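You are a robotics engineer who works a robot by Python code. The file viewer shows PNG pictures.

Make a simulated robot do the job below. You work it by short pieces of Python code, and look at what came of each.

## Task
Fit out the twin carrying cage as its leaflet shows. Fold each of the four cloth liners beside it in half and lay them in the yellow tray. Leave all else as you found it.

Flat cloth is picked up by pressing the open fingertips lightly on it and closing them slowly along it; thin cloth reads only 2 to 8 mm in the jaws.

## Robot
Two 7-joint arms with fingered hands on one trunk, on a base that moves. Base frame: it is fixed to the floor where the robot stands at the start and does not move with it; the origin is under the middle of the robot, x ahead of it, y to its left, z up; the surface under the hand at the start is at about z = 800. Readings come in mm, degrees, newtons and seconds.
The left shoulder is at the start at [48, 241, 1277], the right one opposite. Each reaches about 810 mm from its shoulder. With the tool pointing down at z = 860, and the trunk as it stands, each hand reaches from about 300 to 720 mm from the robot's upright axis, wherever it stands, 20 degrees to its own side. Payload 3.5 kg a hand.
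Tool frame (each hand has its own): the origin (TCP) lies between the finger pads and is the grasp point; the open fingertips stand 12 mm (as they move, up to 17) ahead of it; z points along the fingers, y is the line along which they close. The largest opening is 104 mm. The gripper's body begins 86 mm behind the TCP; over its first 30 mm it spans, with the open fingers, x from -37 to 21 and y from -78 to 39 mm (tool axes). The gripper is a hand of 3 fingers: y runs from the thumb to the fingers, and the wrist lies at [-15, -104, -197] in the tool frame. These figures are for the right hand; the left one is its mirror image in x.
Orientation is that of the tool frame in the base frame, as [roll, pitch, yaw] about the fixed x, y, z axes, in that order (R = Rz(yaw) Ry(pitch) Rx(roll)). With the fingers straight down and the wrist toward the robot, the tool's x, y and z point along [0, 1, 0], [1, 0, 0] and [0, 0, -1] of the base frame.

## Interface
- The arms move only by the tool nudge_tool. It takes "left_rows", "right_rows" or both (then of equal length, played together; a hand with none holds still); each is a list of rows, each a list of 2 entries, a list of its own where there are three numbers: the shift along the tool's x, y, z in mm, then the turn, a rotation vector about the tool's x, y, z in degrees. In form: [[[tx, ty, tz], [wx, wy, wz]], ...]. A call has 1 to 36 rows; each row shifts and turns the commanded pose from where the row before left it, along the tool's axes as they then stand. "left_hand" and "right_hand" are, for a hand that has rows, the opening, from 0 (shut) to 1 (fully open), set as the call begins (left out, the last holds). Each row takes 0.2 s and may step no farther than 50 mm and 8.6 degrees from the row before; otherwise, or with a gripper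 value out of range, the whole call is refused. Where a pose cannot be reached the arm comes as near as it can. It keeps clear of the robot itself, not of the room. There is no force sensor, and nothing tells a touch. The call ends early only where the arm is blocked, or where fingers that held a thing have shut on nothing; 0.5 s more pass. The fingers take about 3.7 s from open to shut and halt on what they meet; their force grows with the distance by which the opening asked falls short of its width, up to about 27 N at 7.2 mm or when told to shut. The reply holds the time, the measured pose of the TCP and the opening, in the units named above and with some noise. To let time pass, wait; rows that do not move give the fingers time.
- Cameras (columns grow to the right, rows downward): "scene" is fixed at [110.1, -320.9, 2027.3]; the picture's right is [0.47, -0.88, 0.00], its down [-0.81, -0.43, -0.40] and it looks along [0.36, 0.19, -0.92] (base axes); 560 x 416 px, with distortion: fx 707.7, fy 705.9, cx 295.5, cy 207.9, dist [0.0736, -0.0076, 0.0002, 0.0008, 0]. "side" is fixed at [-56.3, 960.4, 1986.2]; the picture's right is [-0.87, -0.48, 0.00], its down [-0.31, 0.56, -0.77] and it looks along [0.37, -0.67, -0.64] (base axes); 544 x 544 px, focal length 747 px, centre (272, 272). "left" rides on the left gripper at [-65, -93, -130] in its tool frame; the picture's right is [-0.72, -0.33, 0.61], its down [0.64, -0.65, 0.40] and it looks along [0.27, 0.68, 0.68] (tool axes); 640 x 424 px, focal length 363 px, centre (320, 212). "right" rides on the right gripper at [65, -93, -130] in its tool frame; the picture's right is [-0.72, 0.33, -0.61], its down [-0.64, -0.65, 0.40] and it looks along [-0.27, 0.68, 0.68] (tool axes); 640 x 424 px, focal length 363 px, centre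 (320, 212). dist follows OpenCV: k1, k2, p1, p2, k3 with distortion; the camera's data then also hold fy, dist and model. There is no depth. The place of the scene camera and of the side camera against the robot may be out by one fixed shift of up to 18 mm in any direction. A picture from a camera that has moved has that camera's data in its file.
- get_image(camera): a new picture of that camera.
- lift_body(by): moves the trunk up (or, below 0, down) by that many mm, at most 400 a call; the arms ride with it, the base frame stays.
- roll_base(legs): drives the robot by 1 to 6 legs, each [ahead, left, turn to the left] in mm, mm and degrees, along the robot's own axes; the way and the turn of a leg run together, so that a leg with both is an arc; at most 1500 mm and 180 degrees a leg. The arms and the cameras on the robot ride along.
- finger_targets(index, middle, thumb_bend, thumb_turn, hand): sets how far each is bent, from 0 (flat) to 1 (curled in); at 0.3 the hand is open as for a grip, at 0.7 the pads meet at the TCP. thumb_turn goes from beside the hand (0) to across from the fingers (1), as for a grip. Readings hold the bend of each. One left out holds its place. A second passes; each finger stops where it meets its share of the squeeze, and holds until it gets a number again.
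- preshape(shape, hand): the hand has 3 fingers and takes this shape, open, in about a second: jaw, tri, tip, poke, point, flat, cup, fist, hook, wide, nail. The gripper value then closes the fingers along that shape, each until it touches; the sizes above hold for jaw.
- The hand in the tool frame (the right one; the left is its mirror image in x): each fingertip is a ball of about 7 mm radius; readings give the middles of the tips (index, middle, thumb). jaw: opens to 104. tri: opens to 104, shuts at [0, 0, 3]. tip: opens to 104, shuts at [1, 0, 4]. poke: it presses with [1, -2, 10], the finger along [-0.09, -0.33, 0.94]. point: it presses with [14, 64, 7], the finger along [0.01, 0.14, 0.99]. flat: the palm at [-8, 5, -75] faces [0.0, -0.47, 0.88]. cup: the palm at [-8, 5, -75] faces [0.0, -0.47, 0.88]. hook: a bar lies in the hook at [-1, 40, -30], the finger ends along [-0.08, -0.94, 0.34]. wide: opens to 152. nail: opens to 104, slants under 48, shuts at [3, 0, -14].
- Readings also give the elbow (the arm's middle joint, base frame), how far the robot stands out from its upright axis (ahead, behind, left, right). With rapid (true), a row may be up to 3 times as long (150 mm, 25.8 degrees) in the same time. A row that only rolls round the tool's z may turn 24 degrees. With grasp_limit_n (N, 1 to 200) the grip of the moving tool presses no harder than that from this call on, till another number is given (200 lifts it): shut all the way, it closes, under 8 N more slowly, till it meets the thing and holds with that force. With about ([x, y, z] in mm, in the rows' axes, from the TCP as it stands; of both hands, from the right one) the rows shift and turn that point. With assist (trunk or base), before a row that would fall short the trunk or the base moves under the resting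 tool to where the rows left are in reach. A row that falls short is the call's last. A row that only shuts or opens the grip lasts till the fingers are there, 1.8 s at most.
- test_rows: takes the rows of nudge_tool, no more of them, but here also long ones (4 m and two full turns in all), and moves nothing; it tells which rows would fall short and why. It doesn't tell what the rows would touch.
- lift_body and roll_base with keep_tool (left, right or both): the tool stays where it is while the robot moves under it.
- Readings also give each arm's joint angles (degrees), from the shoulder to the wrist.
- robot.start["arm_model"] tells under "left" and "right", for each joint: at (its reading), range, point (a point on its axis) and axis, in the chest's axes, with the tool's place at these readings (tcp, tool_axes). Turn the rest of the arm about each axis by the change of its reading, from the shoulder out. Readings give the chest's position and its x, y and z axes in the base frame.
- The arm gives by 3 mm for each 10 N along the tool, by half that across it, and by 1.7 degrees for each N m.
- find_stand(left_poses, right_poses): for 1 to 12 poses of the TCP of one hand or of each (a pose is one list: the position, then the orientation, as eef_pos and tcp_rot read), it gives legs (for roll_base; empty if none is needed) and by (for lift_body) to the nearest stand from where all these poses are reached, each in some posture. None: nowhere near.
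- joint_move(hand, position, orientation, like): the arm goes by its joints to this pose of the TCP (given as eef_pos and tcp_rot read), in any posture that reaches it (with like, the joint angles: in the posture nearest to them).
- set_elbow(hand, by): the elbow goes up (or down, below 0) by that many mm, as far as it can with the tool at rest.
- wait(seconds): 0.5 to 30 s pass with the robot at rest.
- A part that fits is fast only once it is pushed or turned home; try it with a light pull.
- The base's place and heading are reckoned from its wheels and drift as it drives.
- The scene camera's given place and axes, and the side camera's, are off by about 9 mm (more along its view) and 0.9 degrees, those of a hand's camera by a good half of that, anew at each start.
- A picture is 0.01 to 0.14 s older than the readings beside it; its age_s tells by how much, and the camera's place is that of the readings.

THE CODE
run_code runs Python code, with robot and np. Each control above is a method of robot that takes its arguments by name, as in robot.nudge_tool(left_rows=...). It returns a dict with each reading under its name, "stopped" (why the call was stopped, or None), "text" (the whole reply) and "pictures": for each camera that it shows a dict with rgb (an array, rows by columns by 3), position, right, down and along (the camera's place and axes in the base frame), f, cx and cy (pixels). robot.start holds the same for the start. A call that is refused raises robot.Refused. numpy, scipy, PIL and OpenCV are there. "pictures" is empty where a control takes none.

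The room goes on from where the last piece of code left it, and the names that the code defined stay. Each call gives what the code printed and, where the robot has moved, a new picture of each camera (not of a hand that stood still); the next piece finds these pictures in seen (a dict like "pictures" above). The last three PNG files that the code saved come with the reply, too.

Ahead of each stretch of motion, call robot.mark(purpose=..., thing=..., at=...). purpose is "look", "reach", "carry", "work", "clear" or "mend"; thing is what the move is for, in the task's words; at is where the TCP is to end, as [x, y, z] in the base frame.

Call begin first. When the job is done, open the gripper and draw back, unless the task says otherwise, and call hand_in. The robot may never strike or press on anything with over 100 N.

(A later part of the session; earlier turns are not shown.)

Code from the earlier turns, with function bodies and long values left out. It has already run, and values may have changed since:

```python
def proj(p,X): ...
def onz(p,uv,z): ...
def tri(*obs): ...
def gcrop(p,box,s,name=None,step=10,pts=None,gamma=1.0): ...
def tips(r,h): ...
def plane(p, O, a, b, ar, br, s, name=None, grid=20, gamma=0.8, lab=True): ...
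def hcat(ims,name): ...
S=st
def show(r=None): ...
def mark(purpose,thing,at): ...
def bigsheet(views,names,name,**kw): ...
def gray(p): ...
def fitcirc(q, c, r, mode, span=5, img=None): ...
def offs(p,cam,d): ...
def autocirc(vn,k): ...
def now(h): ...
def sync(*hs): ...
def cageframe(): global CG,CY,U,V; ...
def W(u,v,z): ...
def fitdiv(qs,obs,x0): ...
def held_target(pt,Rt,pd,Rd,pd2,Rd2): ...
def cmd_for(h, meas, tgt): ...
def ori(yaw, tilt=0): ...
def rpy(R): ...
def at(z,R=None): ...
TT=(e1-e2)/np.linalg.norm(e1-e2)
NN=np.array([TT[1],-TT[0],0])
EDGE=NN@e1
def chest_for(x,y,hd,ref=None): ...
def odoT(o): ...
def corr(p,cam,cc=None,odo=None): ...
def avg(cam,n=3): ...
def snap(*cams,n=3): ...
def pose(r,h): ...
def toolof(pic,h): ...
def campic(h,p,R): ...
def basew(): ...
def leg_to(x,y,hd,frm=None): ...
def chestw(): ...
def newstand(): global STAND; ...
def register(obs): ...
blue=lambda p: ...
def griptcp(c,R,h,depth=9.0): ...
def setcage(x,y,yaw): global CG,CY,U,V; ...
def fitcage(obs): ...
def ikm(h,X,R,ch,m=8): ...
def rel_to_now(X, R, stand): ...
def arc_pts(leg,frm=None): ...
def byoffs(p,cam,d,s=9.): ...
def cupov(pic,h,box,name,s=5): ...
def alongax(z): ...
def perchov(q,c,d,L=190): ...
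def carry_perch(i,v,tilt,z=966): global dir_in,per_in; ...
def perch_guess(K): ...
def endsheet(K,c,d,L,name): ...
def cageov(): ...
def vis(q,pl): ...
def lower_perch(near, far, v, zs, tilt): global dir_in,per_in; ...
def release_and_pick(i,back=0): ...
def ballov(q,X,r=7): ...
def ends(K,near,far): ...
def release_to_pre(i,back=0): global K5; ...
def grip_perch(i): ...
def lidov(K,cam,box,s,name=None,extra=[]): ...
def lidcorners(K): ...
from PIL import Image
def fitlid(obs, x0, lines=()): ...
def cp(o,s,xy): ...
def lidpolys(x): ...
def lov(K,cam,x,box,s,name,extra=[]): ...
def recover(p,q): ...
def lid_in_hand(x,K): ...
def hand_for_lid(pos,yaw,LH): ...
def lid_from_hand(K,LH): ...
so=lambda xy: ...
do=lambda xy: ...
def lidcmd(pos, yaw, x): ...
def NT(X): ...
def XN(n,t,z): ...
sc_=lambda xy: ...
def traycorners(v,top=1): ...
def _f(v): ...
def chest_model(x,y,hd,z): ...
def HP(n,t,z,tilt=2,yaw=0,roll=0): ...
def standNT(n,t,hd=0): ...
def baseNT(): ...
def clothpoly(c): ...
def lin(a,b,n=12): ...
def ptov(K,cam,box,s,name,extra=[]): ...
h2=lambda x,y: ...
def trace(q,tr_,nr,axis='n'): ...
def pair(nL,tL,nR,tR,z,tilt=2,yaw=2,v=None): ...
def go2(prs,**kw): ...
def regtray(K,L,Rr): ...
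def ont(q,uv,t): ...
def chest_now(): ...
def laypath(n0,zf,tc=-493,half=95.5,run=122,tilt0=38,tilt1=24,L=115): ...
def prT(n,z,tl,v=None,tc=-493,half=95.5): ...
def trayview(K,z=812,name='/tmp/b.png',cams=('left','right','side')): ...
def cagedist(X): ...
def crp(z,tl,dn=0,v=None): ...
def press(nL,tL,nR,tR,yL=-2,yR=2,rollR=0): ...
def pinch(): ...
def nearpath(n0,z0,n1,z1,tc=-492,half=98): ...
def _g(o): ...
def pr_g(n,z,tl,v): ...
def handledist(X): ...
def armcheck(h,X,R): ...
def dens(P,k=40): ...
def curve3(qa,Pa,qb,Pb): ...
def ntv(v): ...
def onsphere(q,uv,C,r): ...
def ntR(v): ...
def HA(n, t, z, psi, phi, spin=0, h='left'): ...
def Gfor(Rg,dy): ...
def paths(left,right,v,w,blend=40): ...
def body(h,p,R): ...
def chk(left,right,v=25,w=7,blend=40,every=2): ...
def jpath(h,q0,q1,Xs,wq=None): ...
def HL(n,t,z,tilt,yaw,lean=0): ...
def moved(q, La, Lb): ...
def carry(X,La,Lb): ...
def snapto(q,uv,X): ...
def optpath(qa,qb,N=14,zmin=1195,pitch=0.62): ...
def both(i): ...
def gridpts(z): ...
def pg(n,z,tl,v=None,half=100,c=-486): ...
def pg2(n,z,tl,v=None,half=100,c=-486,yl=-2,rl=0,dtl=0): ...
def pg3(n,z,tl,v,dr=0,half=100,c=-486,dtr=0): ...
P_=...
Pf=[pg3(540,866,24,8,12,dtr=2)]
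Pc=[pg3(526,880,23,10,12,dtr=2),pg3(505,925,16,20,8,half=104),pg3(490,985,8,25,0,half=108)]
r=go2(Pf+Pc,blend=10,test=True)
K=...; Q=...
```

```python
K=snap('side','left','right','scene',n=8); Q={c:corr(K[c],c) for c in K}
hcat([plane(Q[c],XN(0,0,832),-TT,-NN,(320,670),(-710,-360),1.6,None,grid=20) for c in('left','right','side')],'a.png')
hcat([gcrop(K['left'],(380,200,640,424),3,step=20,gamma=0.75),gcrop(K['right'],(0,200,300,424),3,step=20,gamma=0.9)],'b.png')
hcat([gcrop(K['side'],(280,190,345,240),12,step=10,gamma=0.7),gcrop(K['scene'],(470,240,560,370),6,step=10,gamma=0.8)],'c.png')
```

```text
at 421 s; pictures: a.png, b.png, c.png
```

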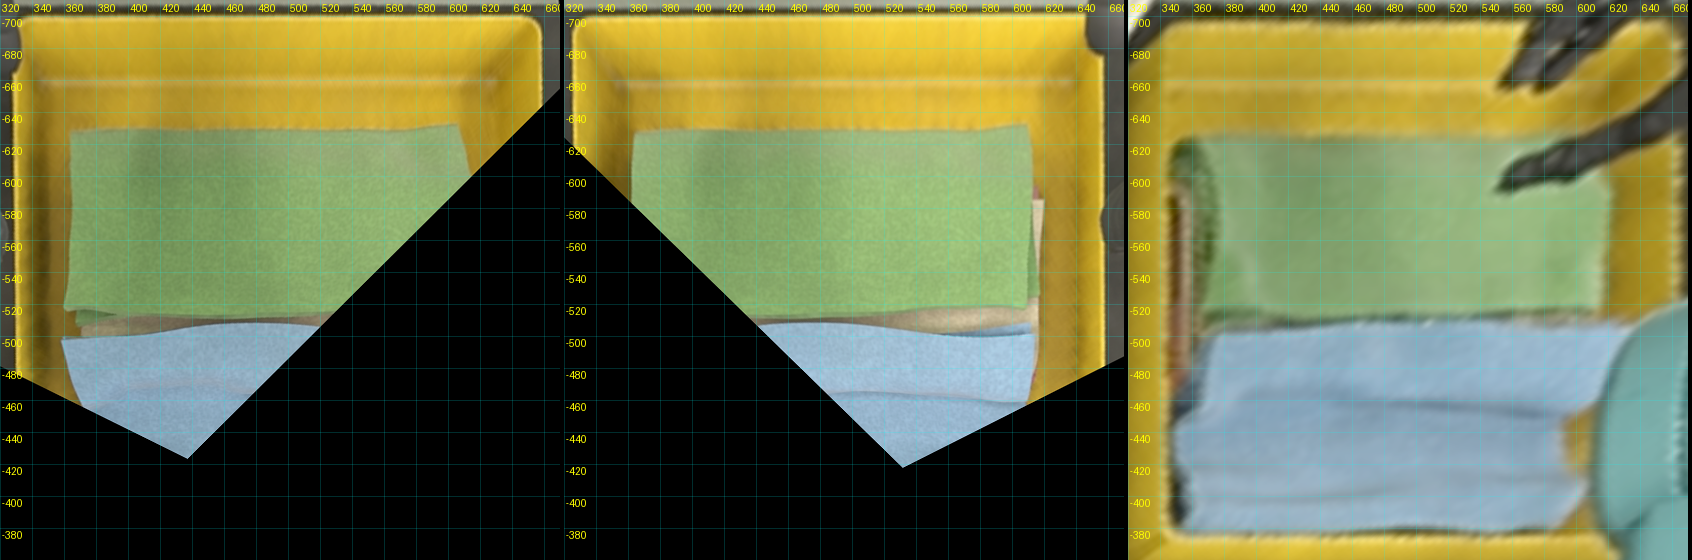

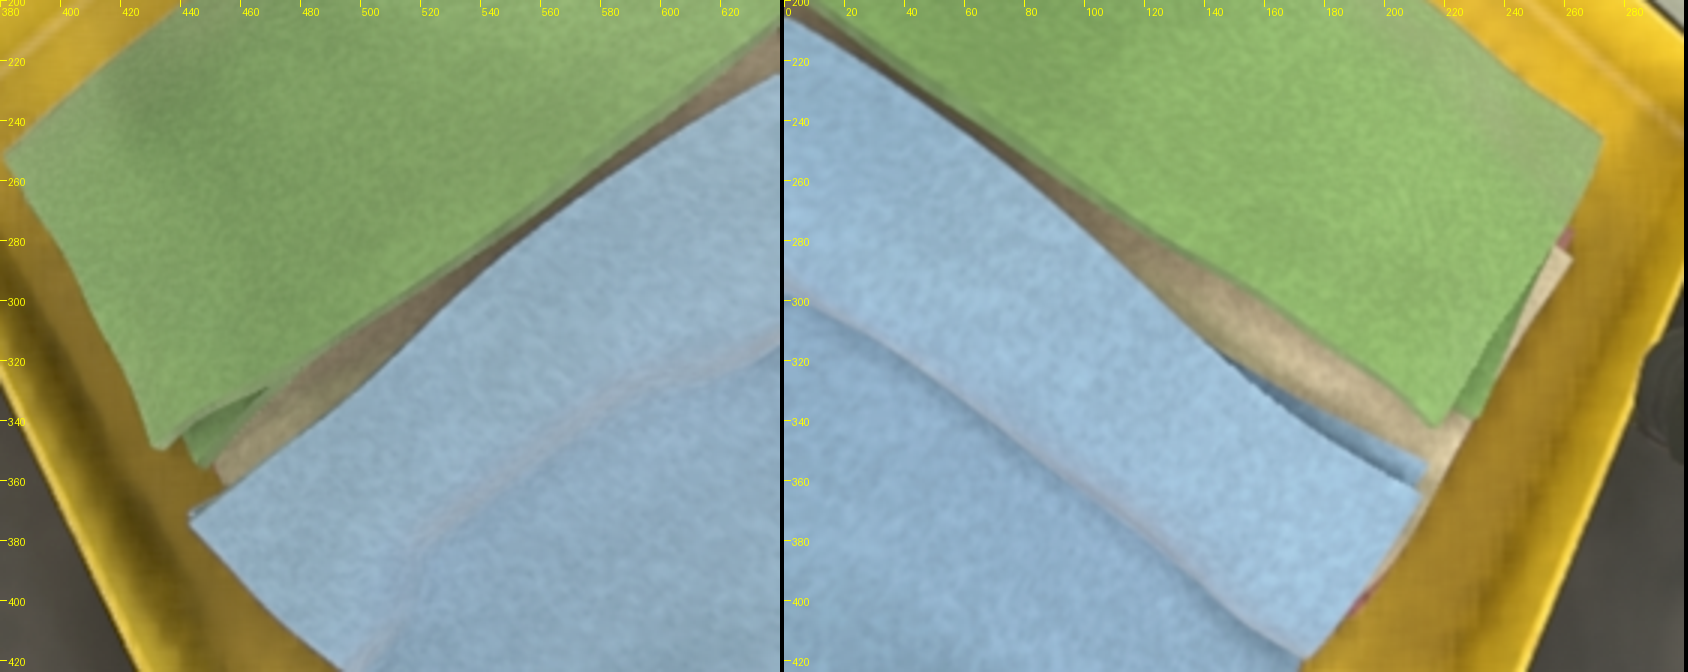

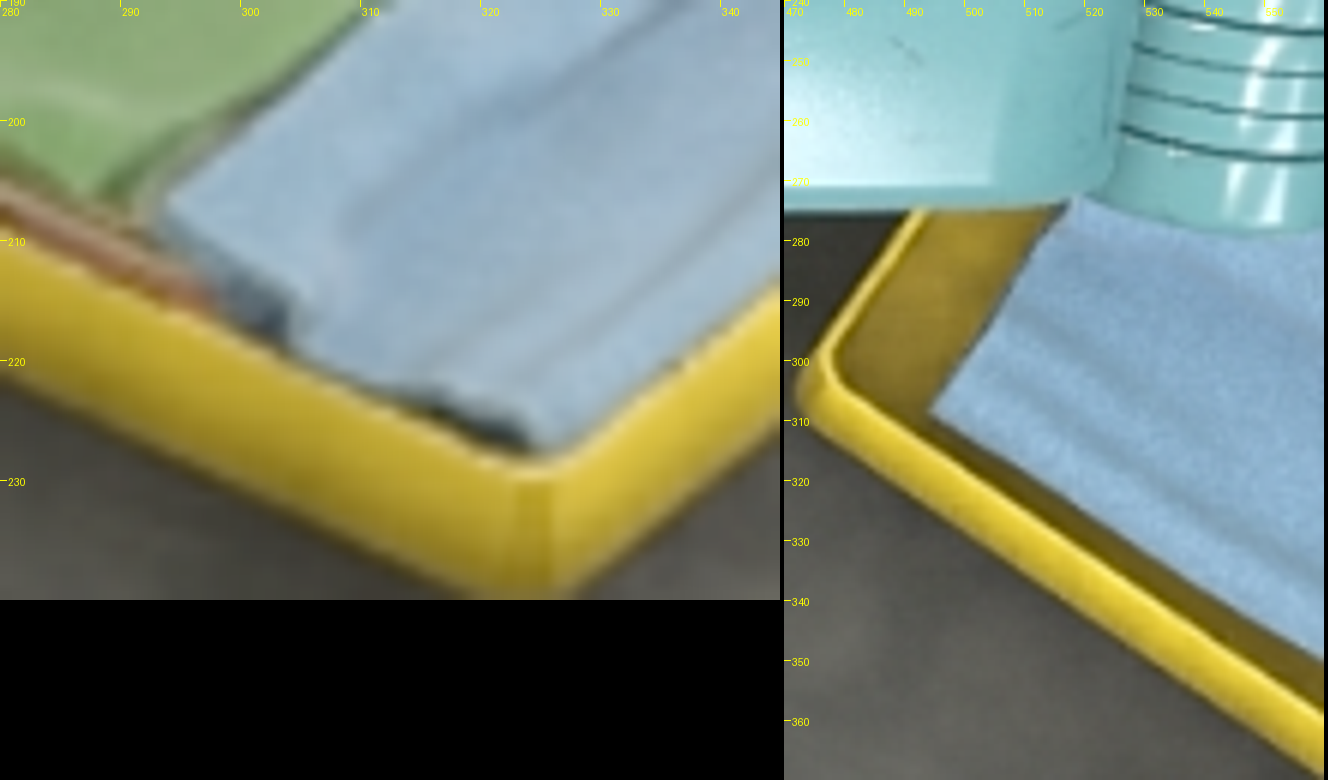

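```python
from scipy.ndimage import gaussian_filter, uniform_filter, map_coordinates
def hp_(q):
    g=q['rgb'].astype(float).mean(2); return gaussian_filter(g,0.6)-gaussian_filter(g,3)
def sweep(qs,ns,ts,zs,win=(5,25)):
    G=[hp_(q) for q in qs]; Ng,Tg=np.meshgrid(ns,ts,indexing='ij'); sc=[]
    for z in zs:
        X=(Ng[...,None]+EDGE)*np.r_[NN[:2],0]+Tg[...,None]*np.r_[TT[:2],0]+np.array([0,0,z])
        I=[]
        for q,g in zip(qs,G):
            uv=proj(q,X); I.append(map_coordinates(g,[uv[...,1]-.5,uv[...,0]-.5],order=1,cval=0))
        a,b=I; sc.append(uniform_filter(a*b,win)/np.sqrt(uniform_filter(a*a,win)*uniform_filter(b*b,win)+1e-6))
    return np.array(sc)
ns=np.arange(425,560,1.); ts=np.arange(-520,-455,1.); zs=np.arange(808,862,0.5)
sc=sweep([Q['left'],Q['right']],ns,ts,zs)
prof=sc[:,:,15:50].mean(2)
print([(int(n),float(zs[prof[:,i].argmax()]),round(prof[:,i].max(),2)) for i,n in enumerate(ns) if i%5==0])
Image.fromarray(np.uint8(np.clip(prof[::-1]*300,0,255))).resize((len(ns)*8,len(zs)*4)).save('a.png')
for nm,a,b in[('blue far-left corner',('left',(443.5,374)),('side',(293.5,207))),('green top left corner',('left',(431,349)),('side',(287,206)))]:
    X,e=tri((Q[a[0]],np.array(a[1],float)),(Q[b[0]],np.array(b[1],float))); print(nm,NT(X).round(0),e)
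for z in(838,843,848):
    print(z,'edge L',[NT(onz(Q['left'],np.array(uv,float),z)).round(0)[:2].tolist() for uv in[(444,374),(500,329),(560,272),(638,224)]],'edge R',[NT(onz(Q['right'],np.array(uv,float),z)).round(0)[:2].tolist() for uv in[(2,206),(80,260),(146,318),(212,365)]])
    print('    step L',[NT(onz(Q['left'],np.array(uv,float),z)).round(0)[:2].tolist() for uv in[(497,422),(522,376),(590,328),(638,312)]],'step R',[NT(onz(Q['right'],np.array(uv,float),z)).round(0)[:2].tolist() for uv in[(2,298),(80,348),(130,386),(174,420)]])
```

```text
[(425, 808.0, 0.0), (430, 808.0, 0.0), (435, 808.0, 0.0), (440, 808.0, 0.0), (445, 808.0, 0.0), (450, 808.0, 0.0), (455, 808.0, 0.0), (460, 808.0, 0.0), (465, 853.5, 0.11), (470, 831.0, 0.25), (475, 834.5, 0.57), (480, 836.5, 0.69), (485, 838.0, 0.76), (490, 861.5, 0.84), (495, 853.0, 0.93), (500, 842.0, 0.98), (505, 839.5, 0.99), (510, 834.0, 0.99), (515, 824.0, 0.96), (520, 838.5, 0.93), (525, 837.5, 0.92), (530, 836.0, 0.93), (535, 835.5, 0.94), (540, 835.0, 0.95), (545, 835.0, 0.97), (550, 834.5, 0.95), (555, 834.5, 0.97)]
blue far-left corner [ 492. -362.  843.] [array([1. , 0.9]), array([-0.3, -0.1])]
green top left corner [ 514. -362.  838.] [array([1.4, 1.3]), array([-0.4, -0.2])]
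838 edge L [[495.0, -361.0], [498.0, -411.0], [507.0, -465.0], [504.0, -518.0]] edge R [[504.0, -444.0], [504.0, -498.0], [498.0, -555.0], [498.0, -612.0]]
    step L [[454.0, -375.0], [468.0, -404.0], [470.0, -453.0], [464.0, -478.0]] step R [[462.0, -486.0], [462.0, -536.0], [460.0, -573.0], [457.0, -607.0]]
843 edge L [[492.0, -362.0], [496.0, -412.0], [505.0, -465.0], [501.0, -516.0]] edge R [[501.0, -446.0], [502.0, -499.0], [496.0, -554.0], [496.0, -610.0]]
    step L [[453.0, -376.0], [466.0, -405.0], [468.0, -453.0], [462.0, -477.0]] step R [[461.0, -487.0], [461.0, -536.0], [458.0, -572.0], [456.0, -606.0]]
848 edge L [[490.0, -364.0], [494.0, -412.0], [502.0, -464.0], [499.0, -515.0]] edge R [[499.0, -448.0], [500.0, -500.0], [494.0, -554.0], [494.0, -609.0]]
    step L [[451.0, -378.0], [464.0, -405.0], [467.0, -453.0], [461.0, -476.0]] step R [[459.0, -488.0], [459.0, -536.0], [457.0, -571.0], [454.0, -605.0]]
at 421 s; pictures: a.png
```

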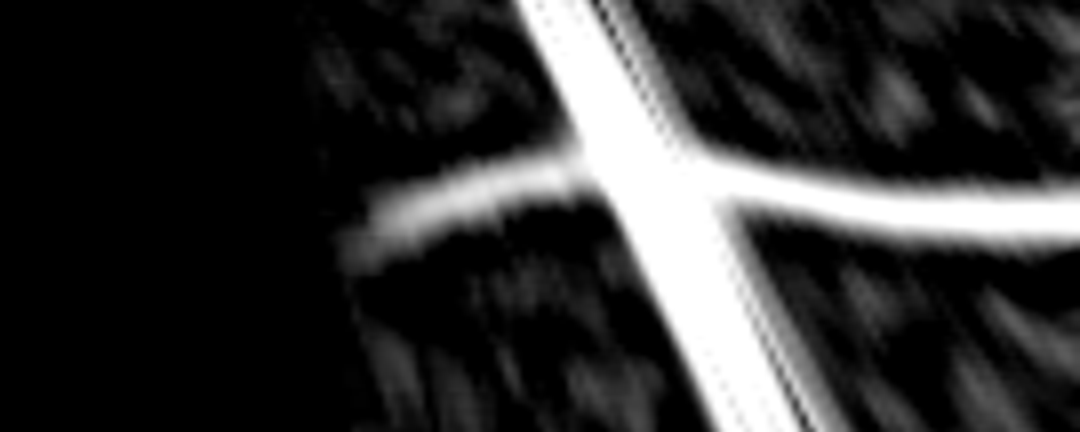

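```python
def pb(n,z,tl,v): return pair(n+1,-394,n-1,-586,z,tl,2,v)
Pin=[pb(445,900,17,25),pb(440,845,20,12)]
Pst=[pb(447,837,20,6),pb(468,838,20,5)]
Pout=[pb(460,856,19,8),pb(455,930,12,22),pb(450,985,6,25)]
r=go2(Pin+Pst+Pout,blend=5,test=True)
for p in(Pst[0],): armcheck('left',*p[0][:2])
if 'every row' in r['text']:
    mark('mend','blue liner',Pst[0][0][0])
    go2(Pin+Pst[:1],lw=0,rw=0,blend=8,quiet=True)
    K1=snap('side','left','right',n=3)
    print(NT(tips(S,'left')).round(0).tolist(),NT(tips(S,'right')).round(0).tolist())
    hcat([gcrop(K1['left'],(240,100,640,424),2,step=20,gamma=0.7),gcrop(K1['right'],(0,100,400,424),2,step=20,gamma=0.8)],'a.png')
    gcrop(K1['side'],(270,150,395,240),8,'b.png',step=10,gamma=0.8)
```

```text
23 rows: every row is in reach
left fingertips at the last pose, as now bent (base frame): [[657.0, -526.0, 982.0], [661.0, -510.0, 982.0], [613.0, -511.0, 978.0]]
right fingertips at the last pose, as now bent (base frame): [[623.0, -702.0, 983.0], [620.0, -719.0, 983.0], [575.0, -701.0, 979.0]]
left err 0 [  98.   26. -115.   90. -159.   55.  -79.] elbow [ 155. -158. 1111.] wrist [ 283. -373.  987.] cage 131 handle 166
[[453.0, -402.0, 833.0], [451.0, -383.0, 835.0], [443.0, -394.0, 832.0]] [[450.0, -579.0, 834.0], [449.0, -597.0, 834.0], [438.0, -587.0, 833.0]]
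at 423 s; pictures: scene, right, left, side, a.png, b.png
```

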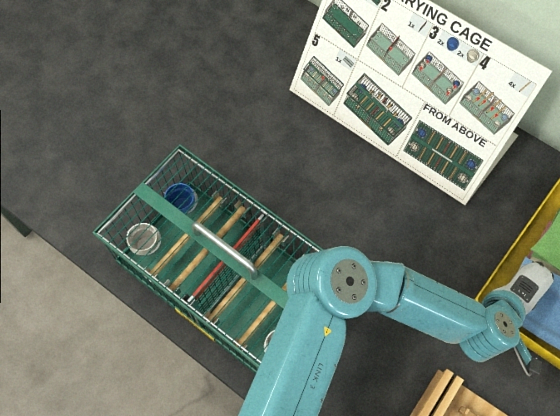

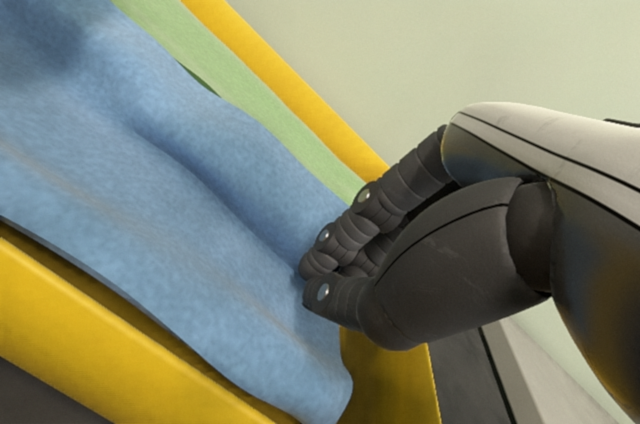

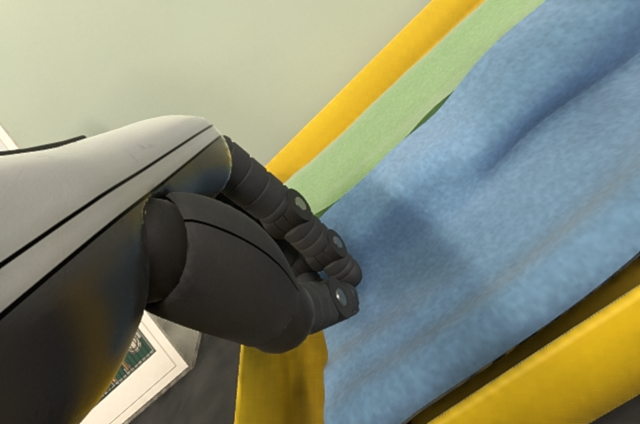

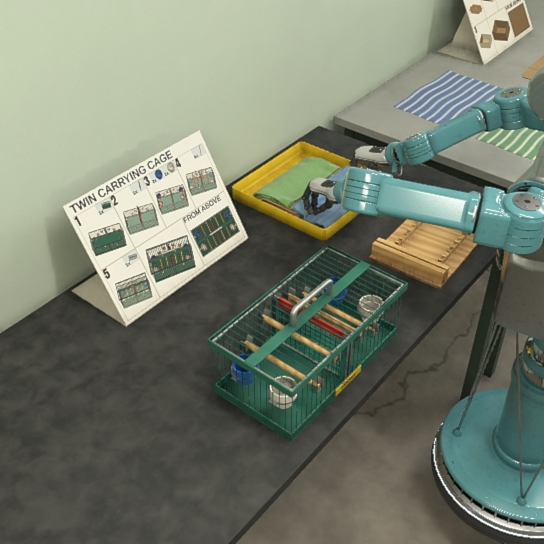

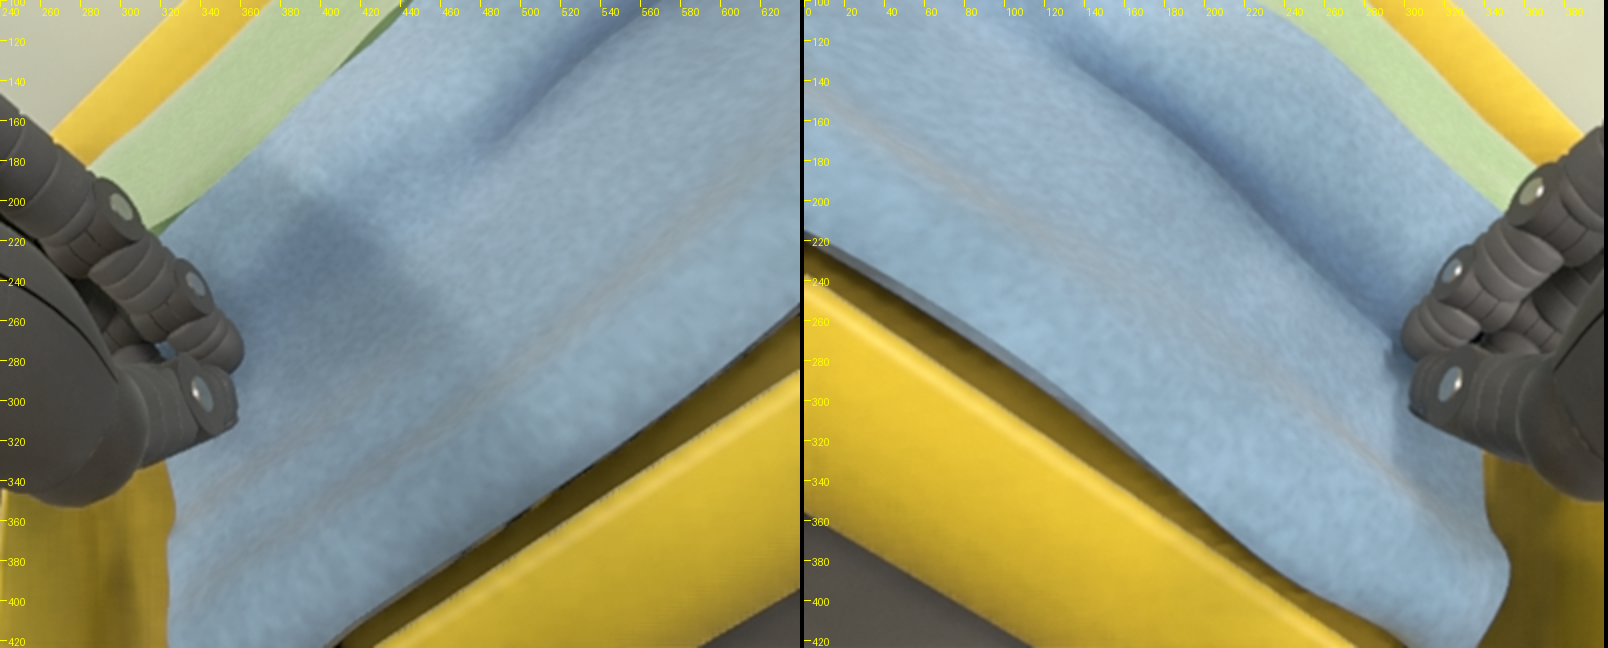

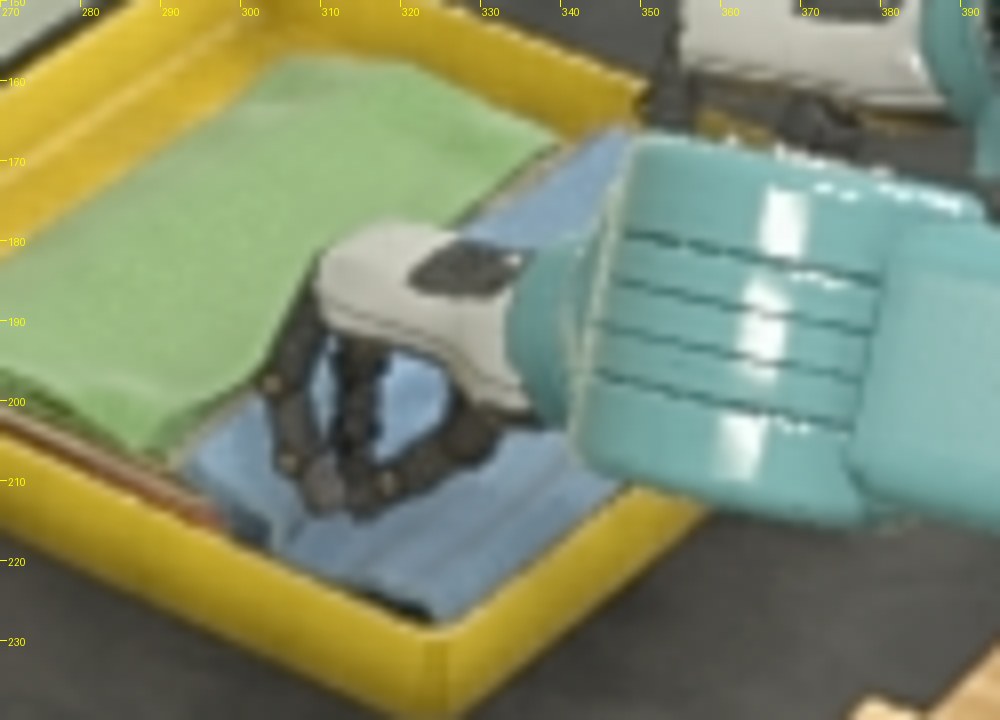

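```python
Pst2=pair(465,-394,467,-586,838,20,2,5)
mark('mend','blue liner',Pst2[0][0])
go2([Pst2],quiet=True)
K2=snap('side','left','right',n=2)
mark('clear','blue liner',Pout[-1][0][0])
go2(Pout,blend=8)
K=snap('side','left','right','scene',n=6); Q={c:corr(K[c],c) for c in K}
hcat([plane(Q[c],XN(0,0,838),-TT,-NN,(320,670),(-710,-360),1.6,None,grid=20) for c in('left','right','side')],'a.png')
hcat([gcrop(K2['side'],(250,140,395,240),5.5,step=10,gamma=0.8),gcrop(K['side'],(250,140,395,240),5.5,step=10,gamma=0.8)],'b.png')
```

```text
t 428.1 stopped None base [-37.2, -505.5, -10.9] chest [23.8, -517.0, 1139.8]
  left [ 636.82336829 -514.15143174  984.2       ] [174.0, 0.2, 78.1] w 0.0 err [-0.  -0.5 -0.8] 0.3 q [ 124.   22. -120.   84. -108.   51. -108.]
  right [ 600.07900398 -702.16231359  985.1       ] [174.3, -0.1, 81.8] w 0.0 err [-1.1  0.2  0.1] 0.3 q [103.  21. -87.  80.  55. -72.  62.]
at 428 s; pictures: scene, right, left, side, a.png, b.png
```

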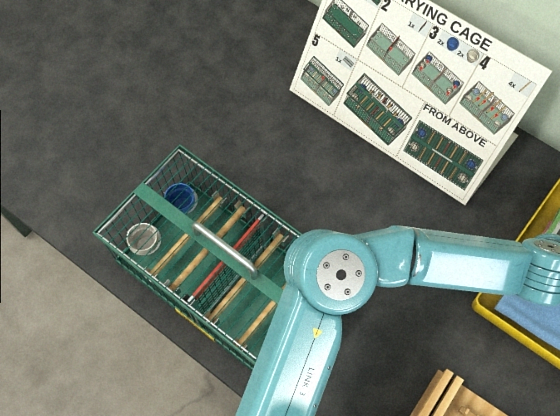

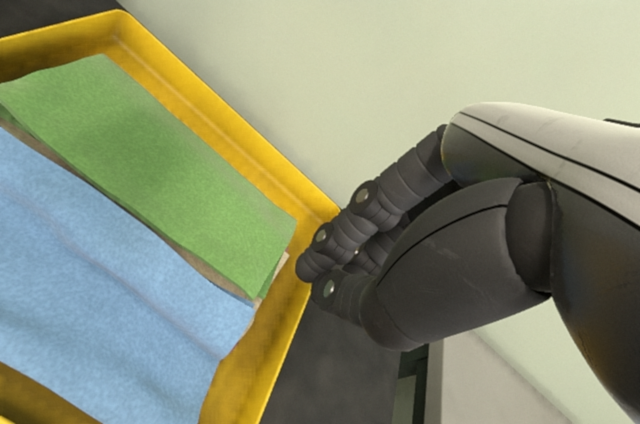

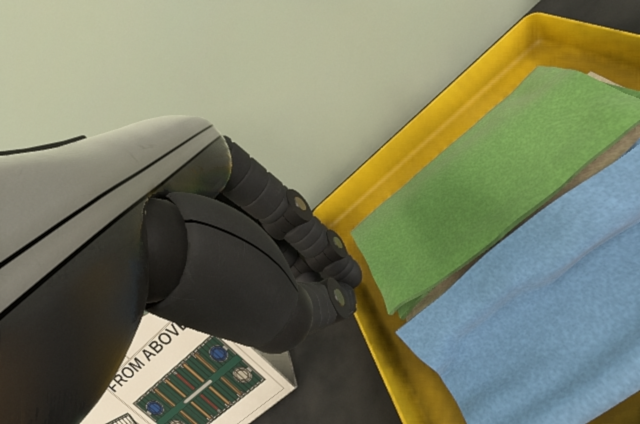

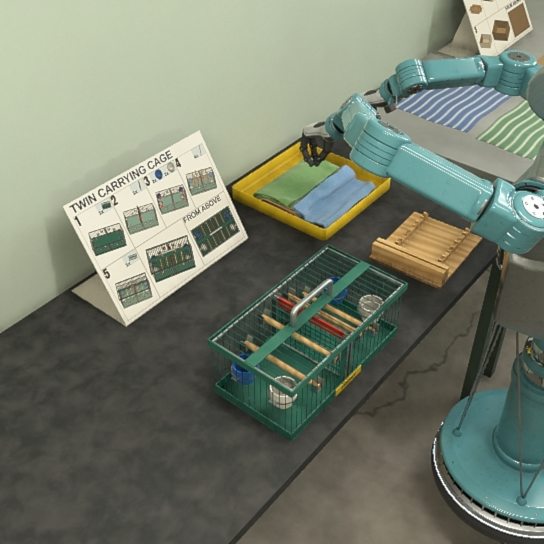

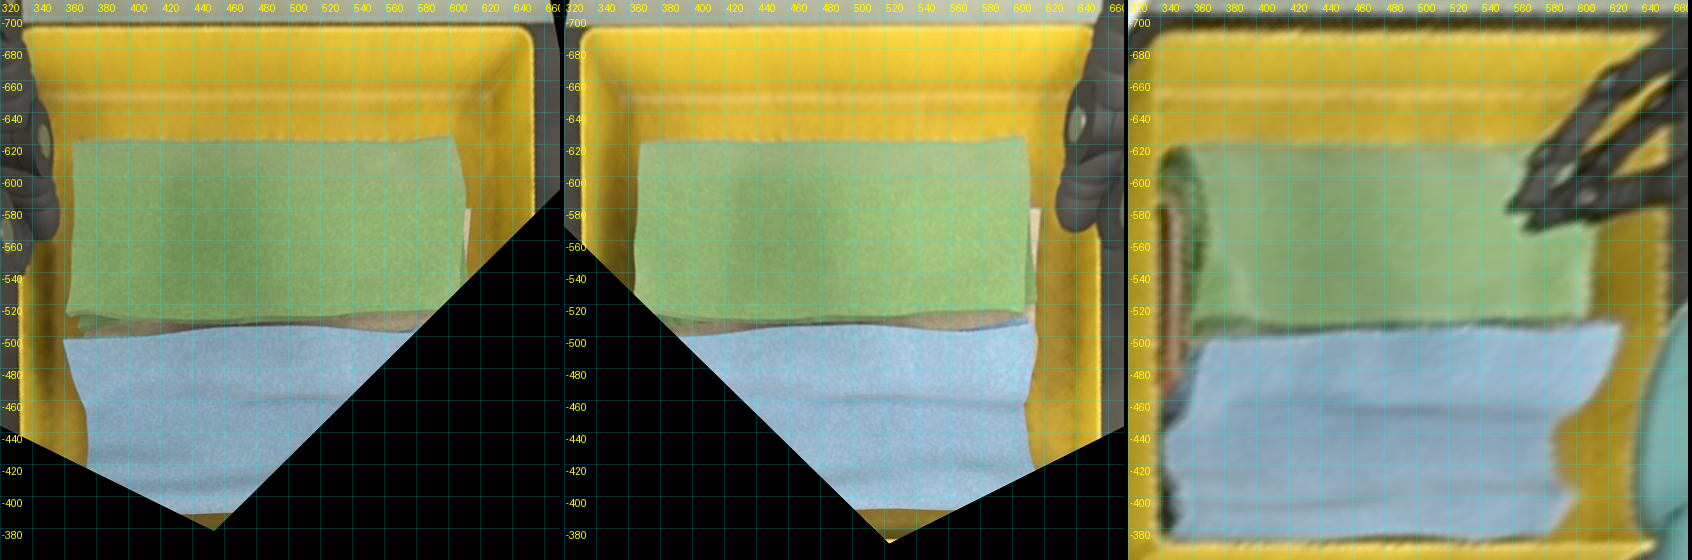

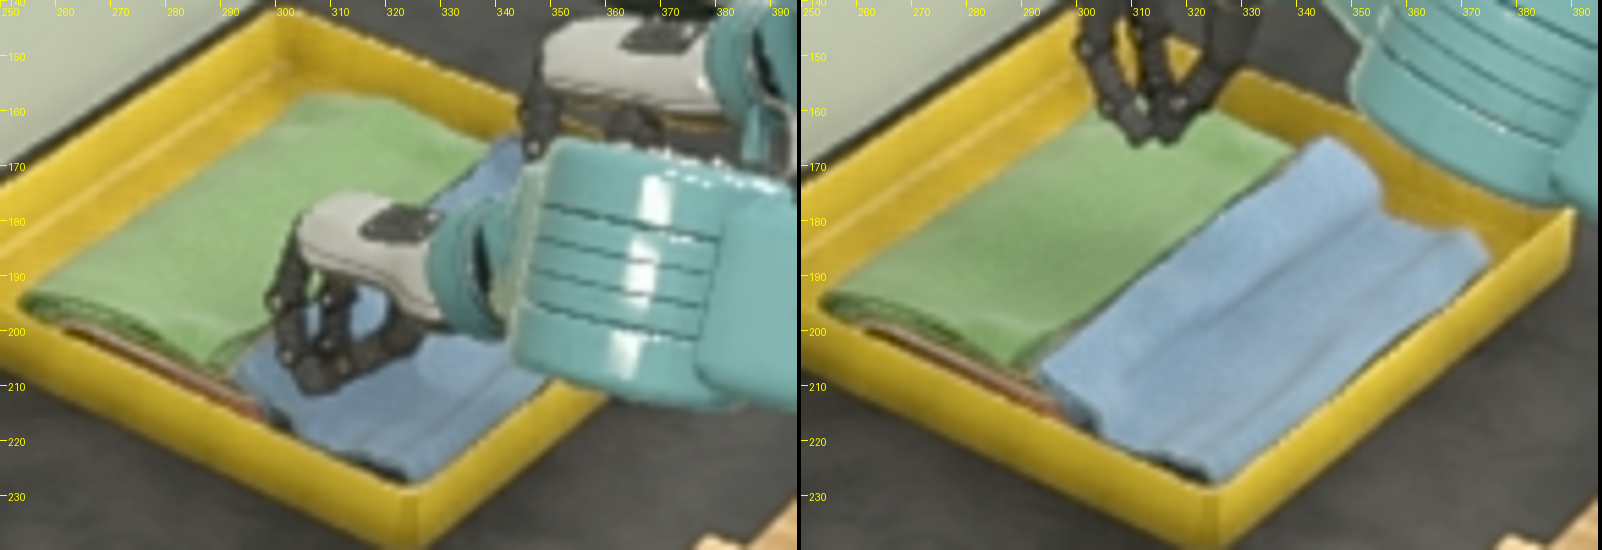

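```python
Pend=[pair(390,-365,390,-615,1120,6,2)]
r=go2(Pend,v=30,test=True); armcheck('left',*Pend[0][0])
if 'every row' in r['text']:
    mark('clear','liners in the yellow tray',Pend[0][0][0])
    go2(Pend,lw=104,rw=104,v=22,minrows=9,hold=3)
    K=snap('side','left','right','scene',n=6); Q={c:corr(K[c],c) for c in K}
    gcrop(K['side'],(60,110,500,460),3.2,'a.png',step=0,gamma=0.85)
    gcrop(K['scene'],(70,0,560,416),2.6,'b.png',step=0,gamma=0.85)
    hcat([plane(Q[c],XN(0,0,832),-TT,-NN,(320,670),(-710,-360),1.6,None,grid=20) for c in('left','right','side')],'c.png')
```

```text
7 rows: every row is in reach
left fingertips at the last pose, as now bent (base frame): [[582.0, -484.0, 1115.0], [586.0, -466.0, 1115.0], [576.0, -474.0, 1116.0]]
right fingertips at the last pose, as now bent (base frame): [[540.0, -715.0, 1117.0], [538.0, -735.0, 1117.0], [532.0, -724.0, 1120.0]]
left err 0 [ 141.   32. -113.   94.  -95.   64. -117.] elbow [  89. -129. 1300.] wrist [ 266. -346. 1305.] cage 258 handle 309
t 430.6 stopped None base [-37.2, -505.5, -10.9] chest [23.7, -517.1, 1139.8]
  left [ 581.41174083 -474.86782776 1118.6       ] [174.0, 0.3, 78.1] w 102.2 err [-0.5 -0.4 -1.4] 0.4 q [ 141.   32. -114.   94.  -94.   64. -116.]
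  right [ 537.88439255 -720.38071938 1120.4       ] [174.2, -0.1, 81.8] w 96.5 err [-0.1  0.2  0.4] 0.2 q [116.  28. -79.  91.  67. -86.  59.]
at 434 s; pictures: scene, right, left, side, a.png, b.png, c.png
```

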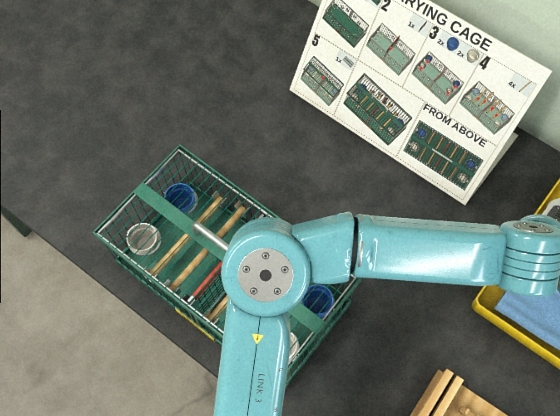

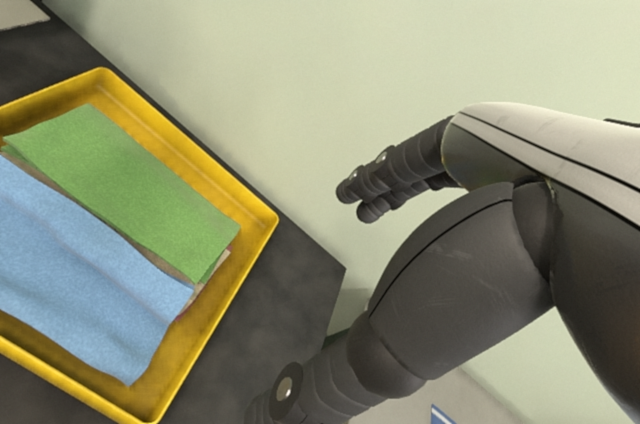

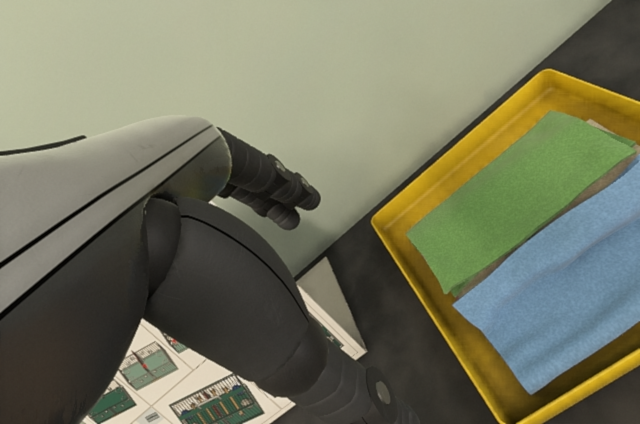

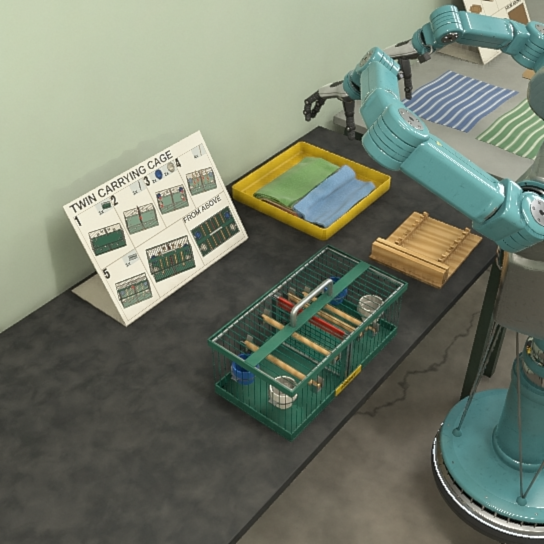

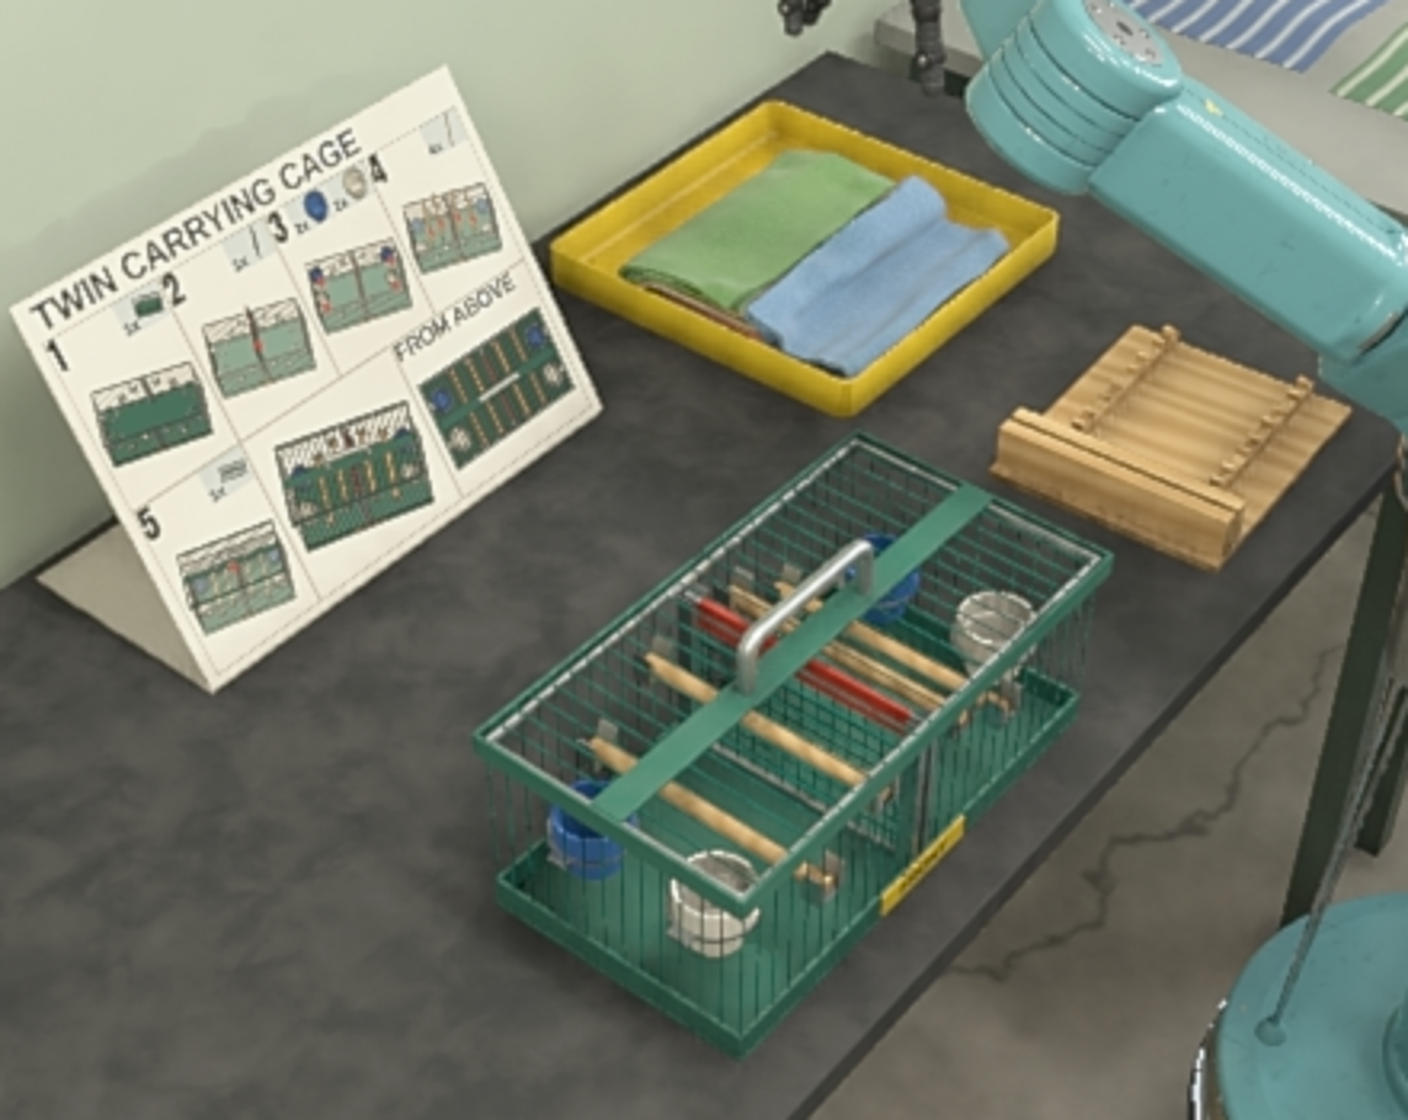

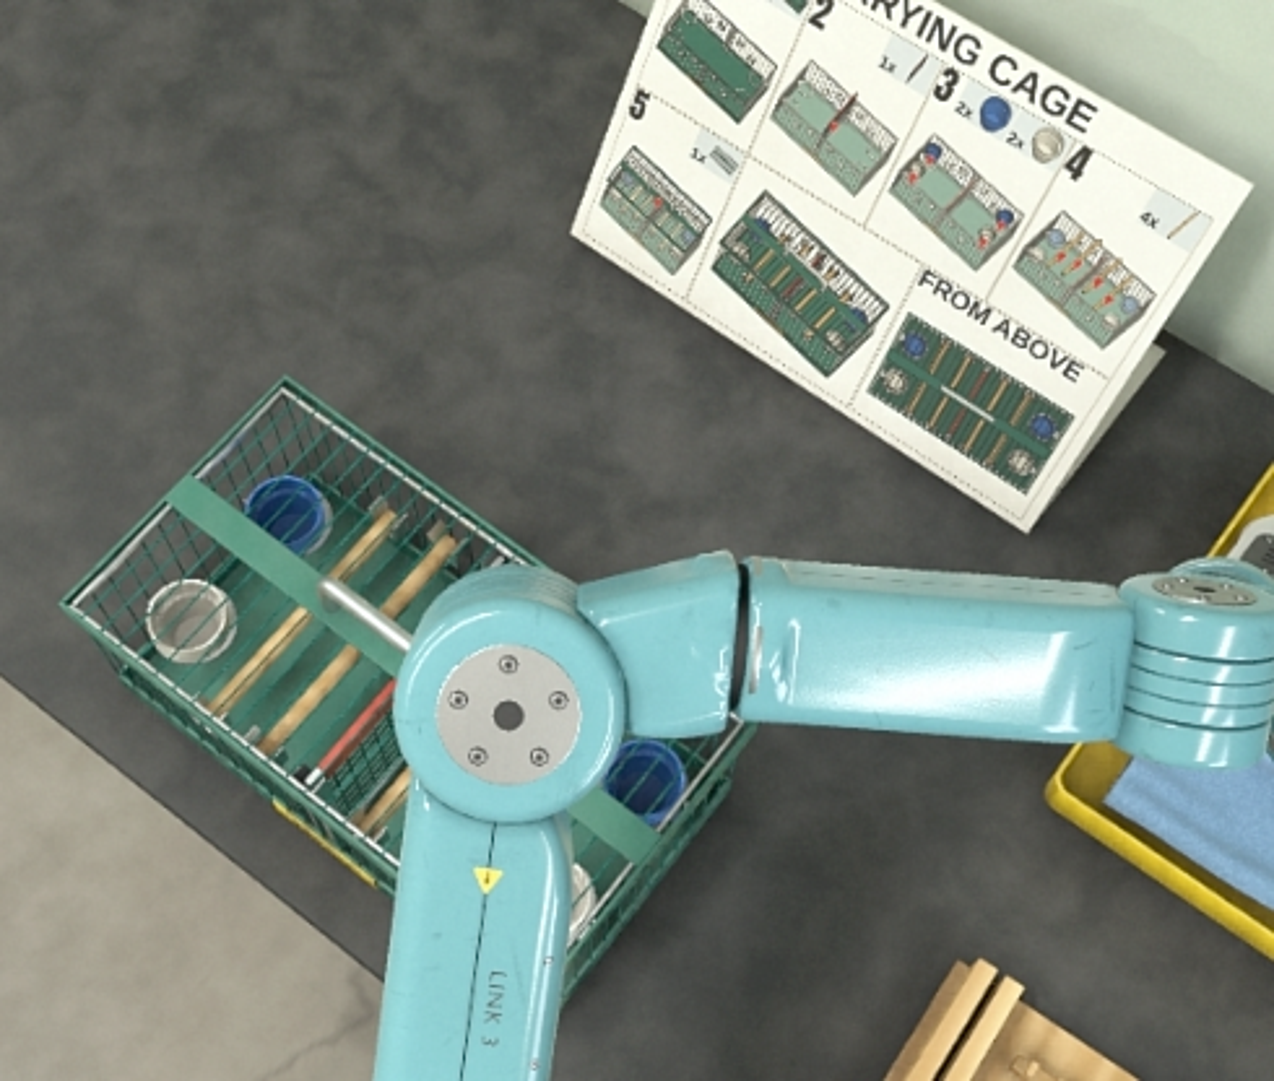

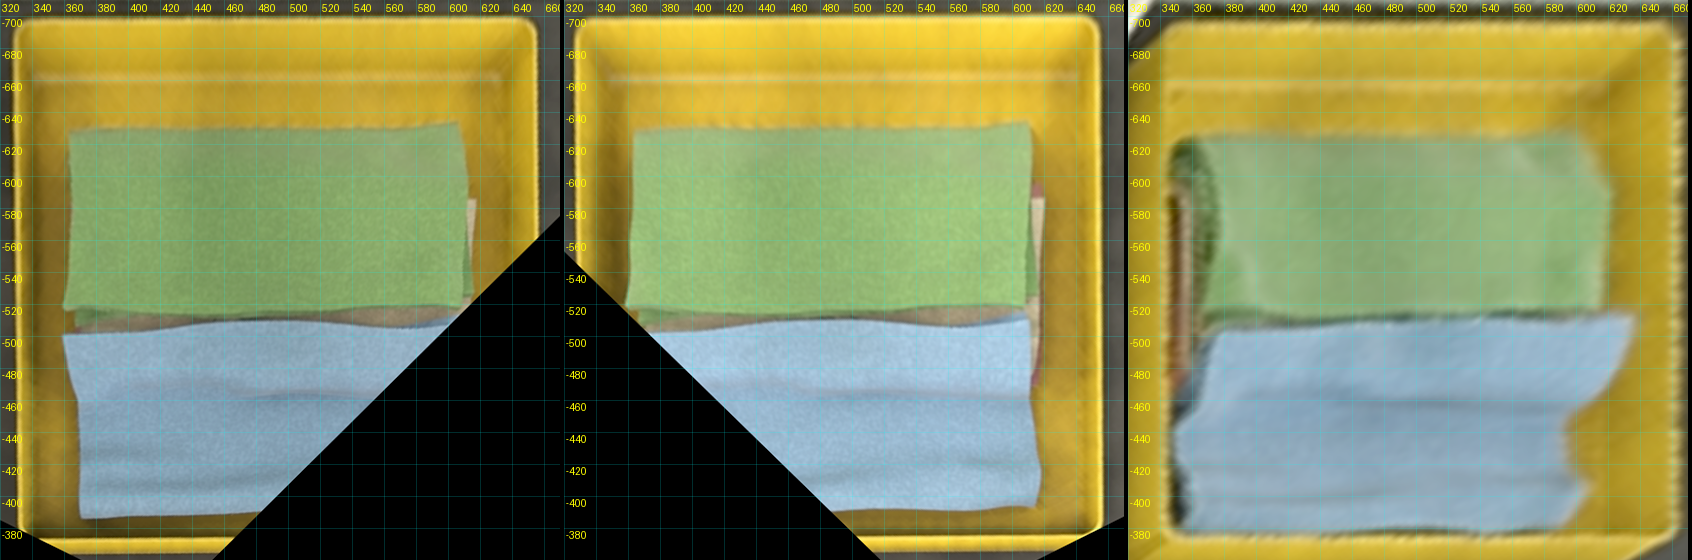

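Request:
hand_in()

```text
Handed in.
```

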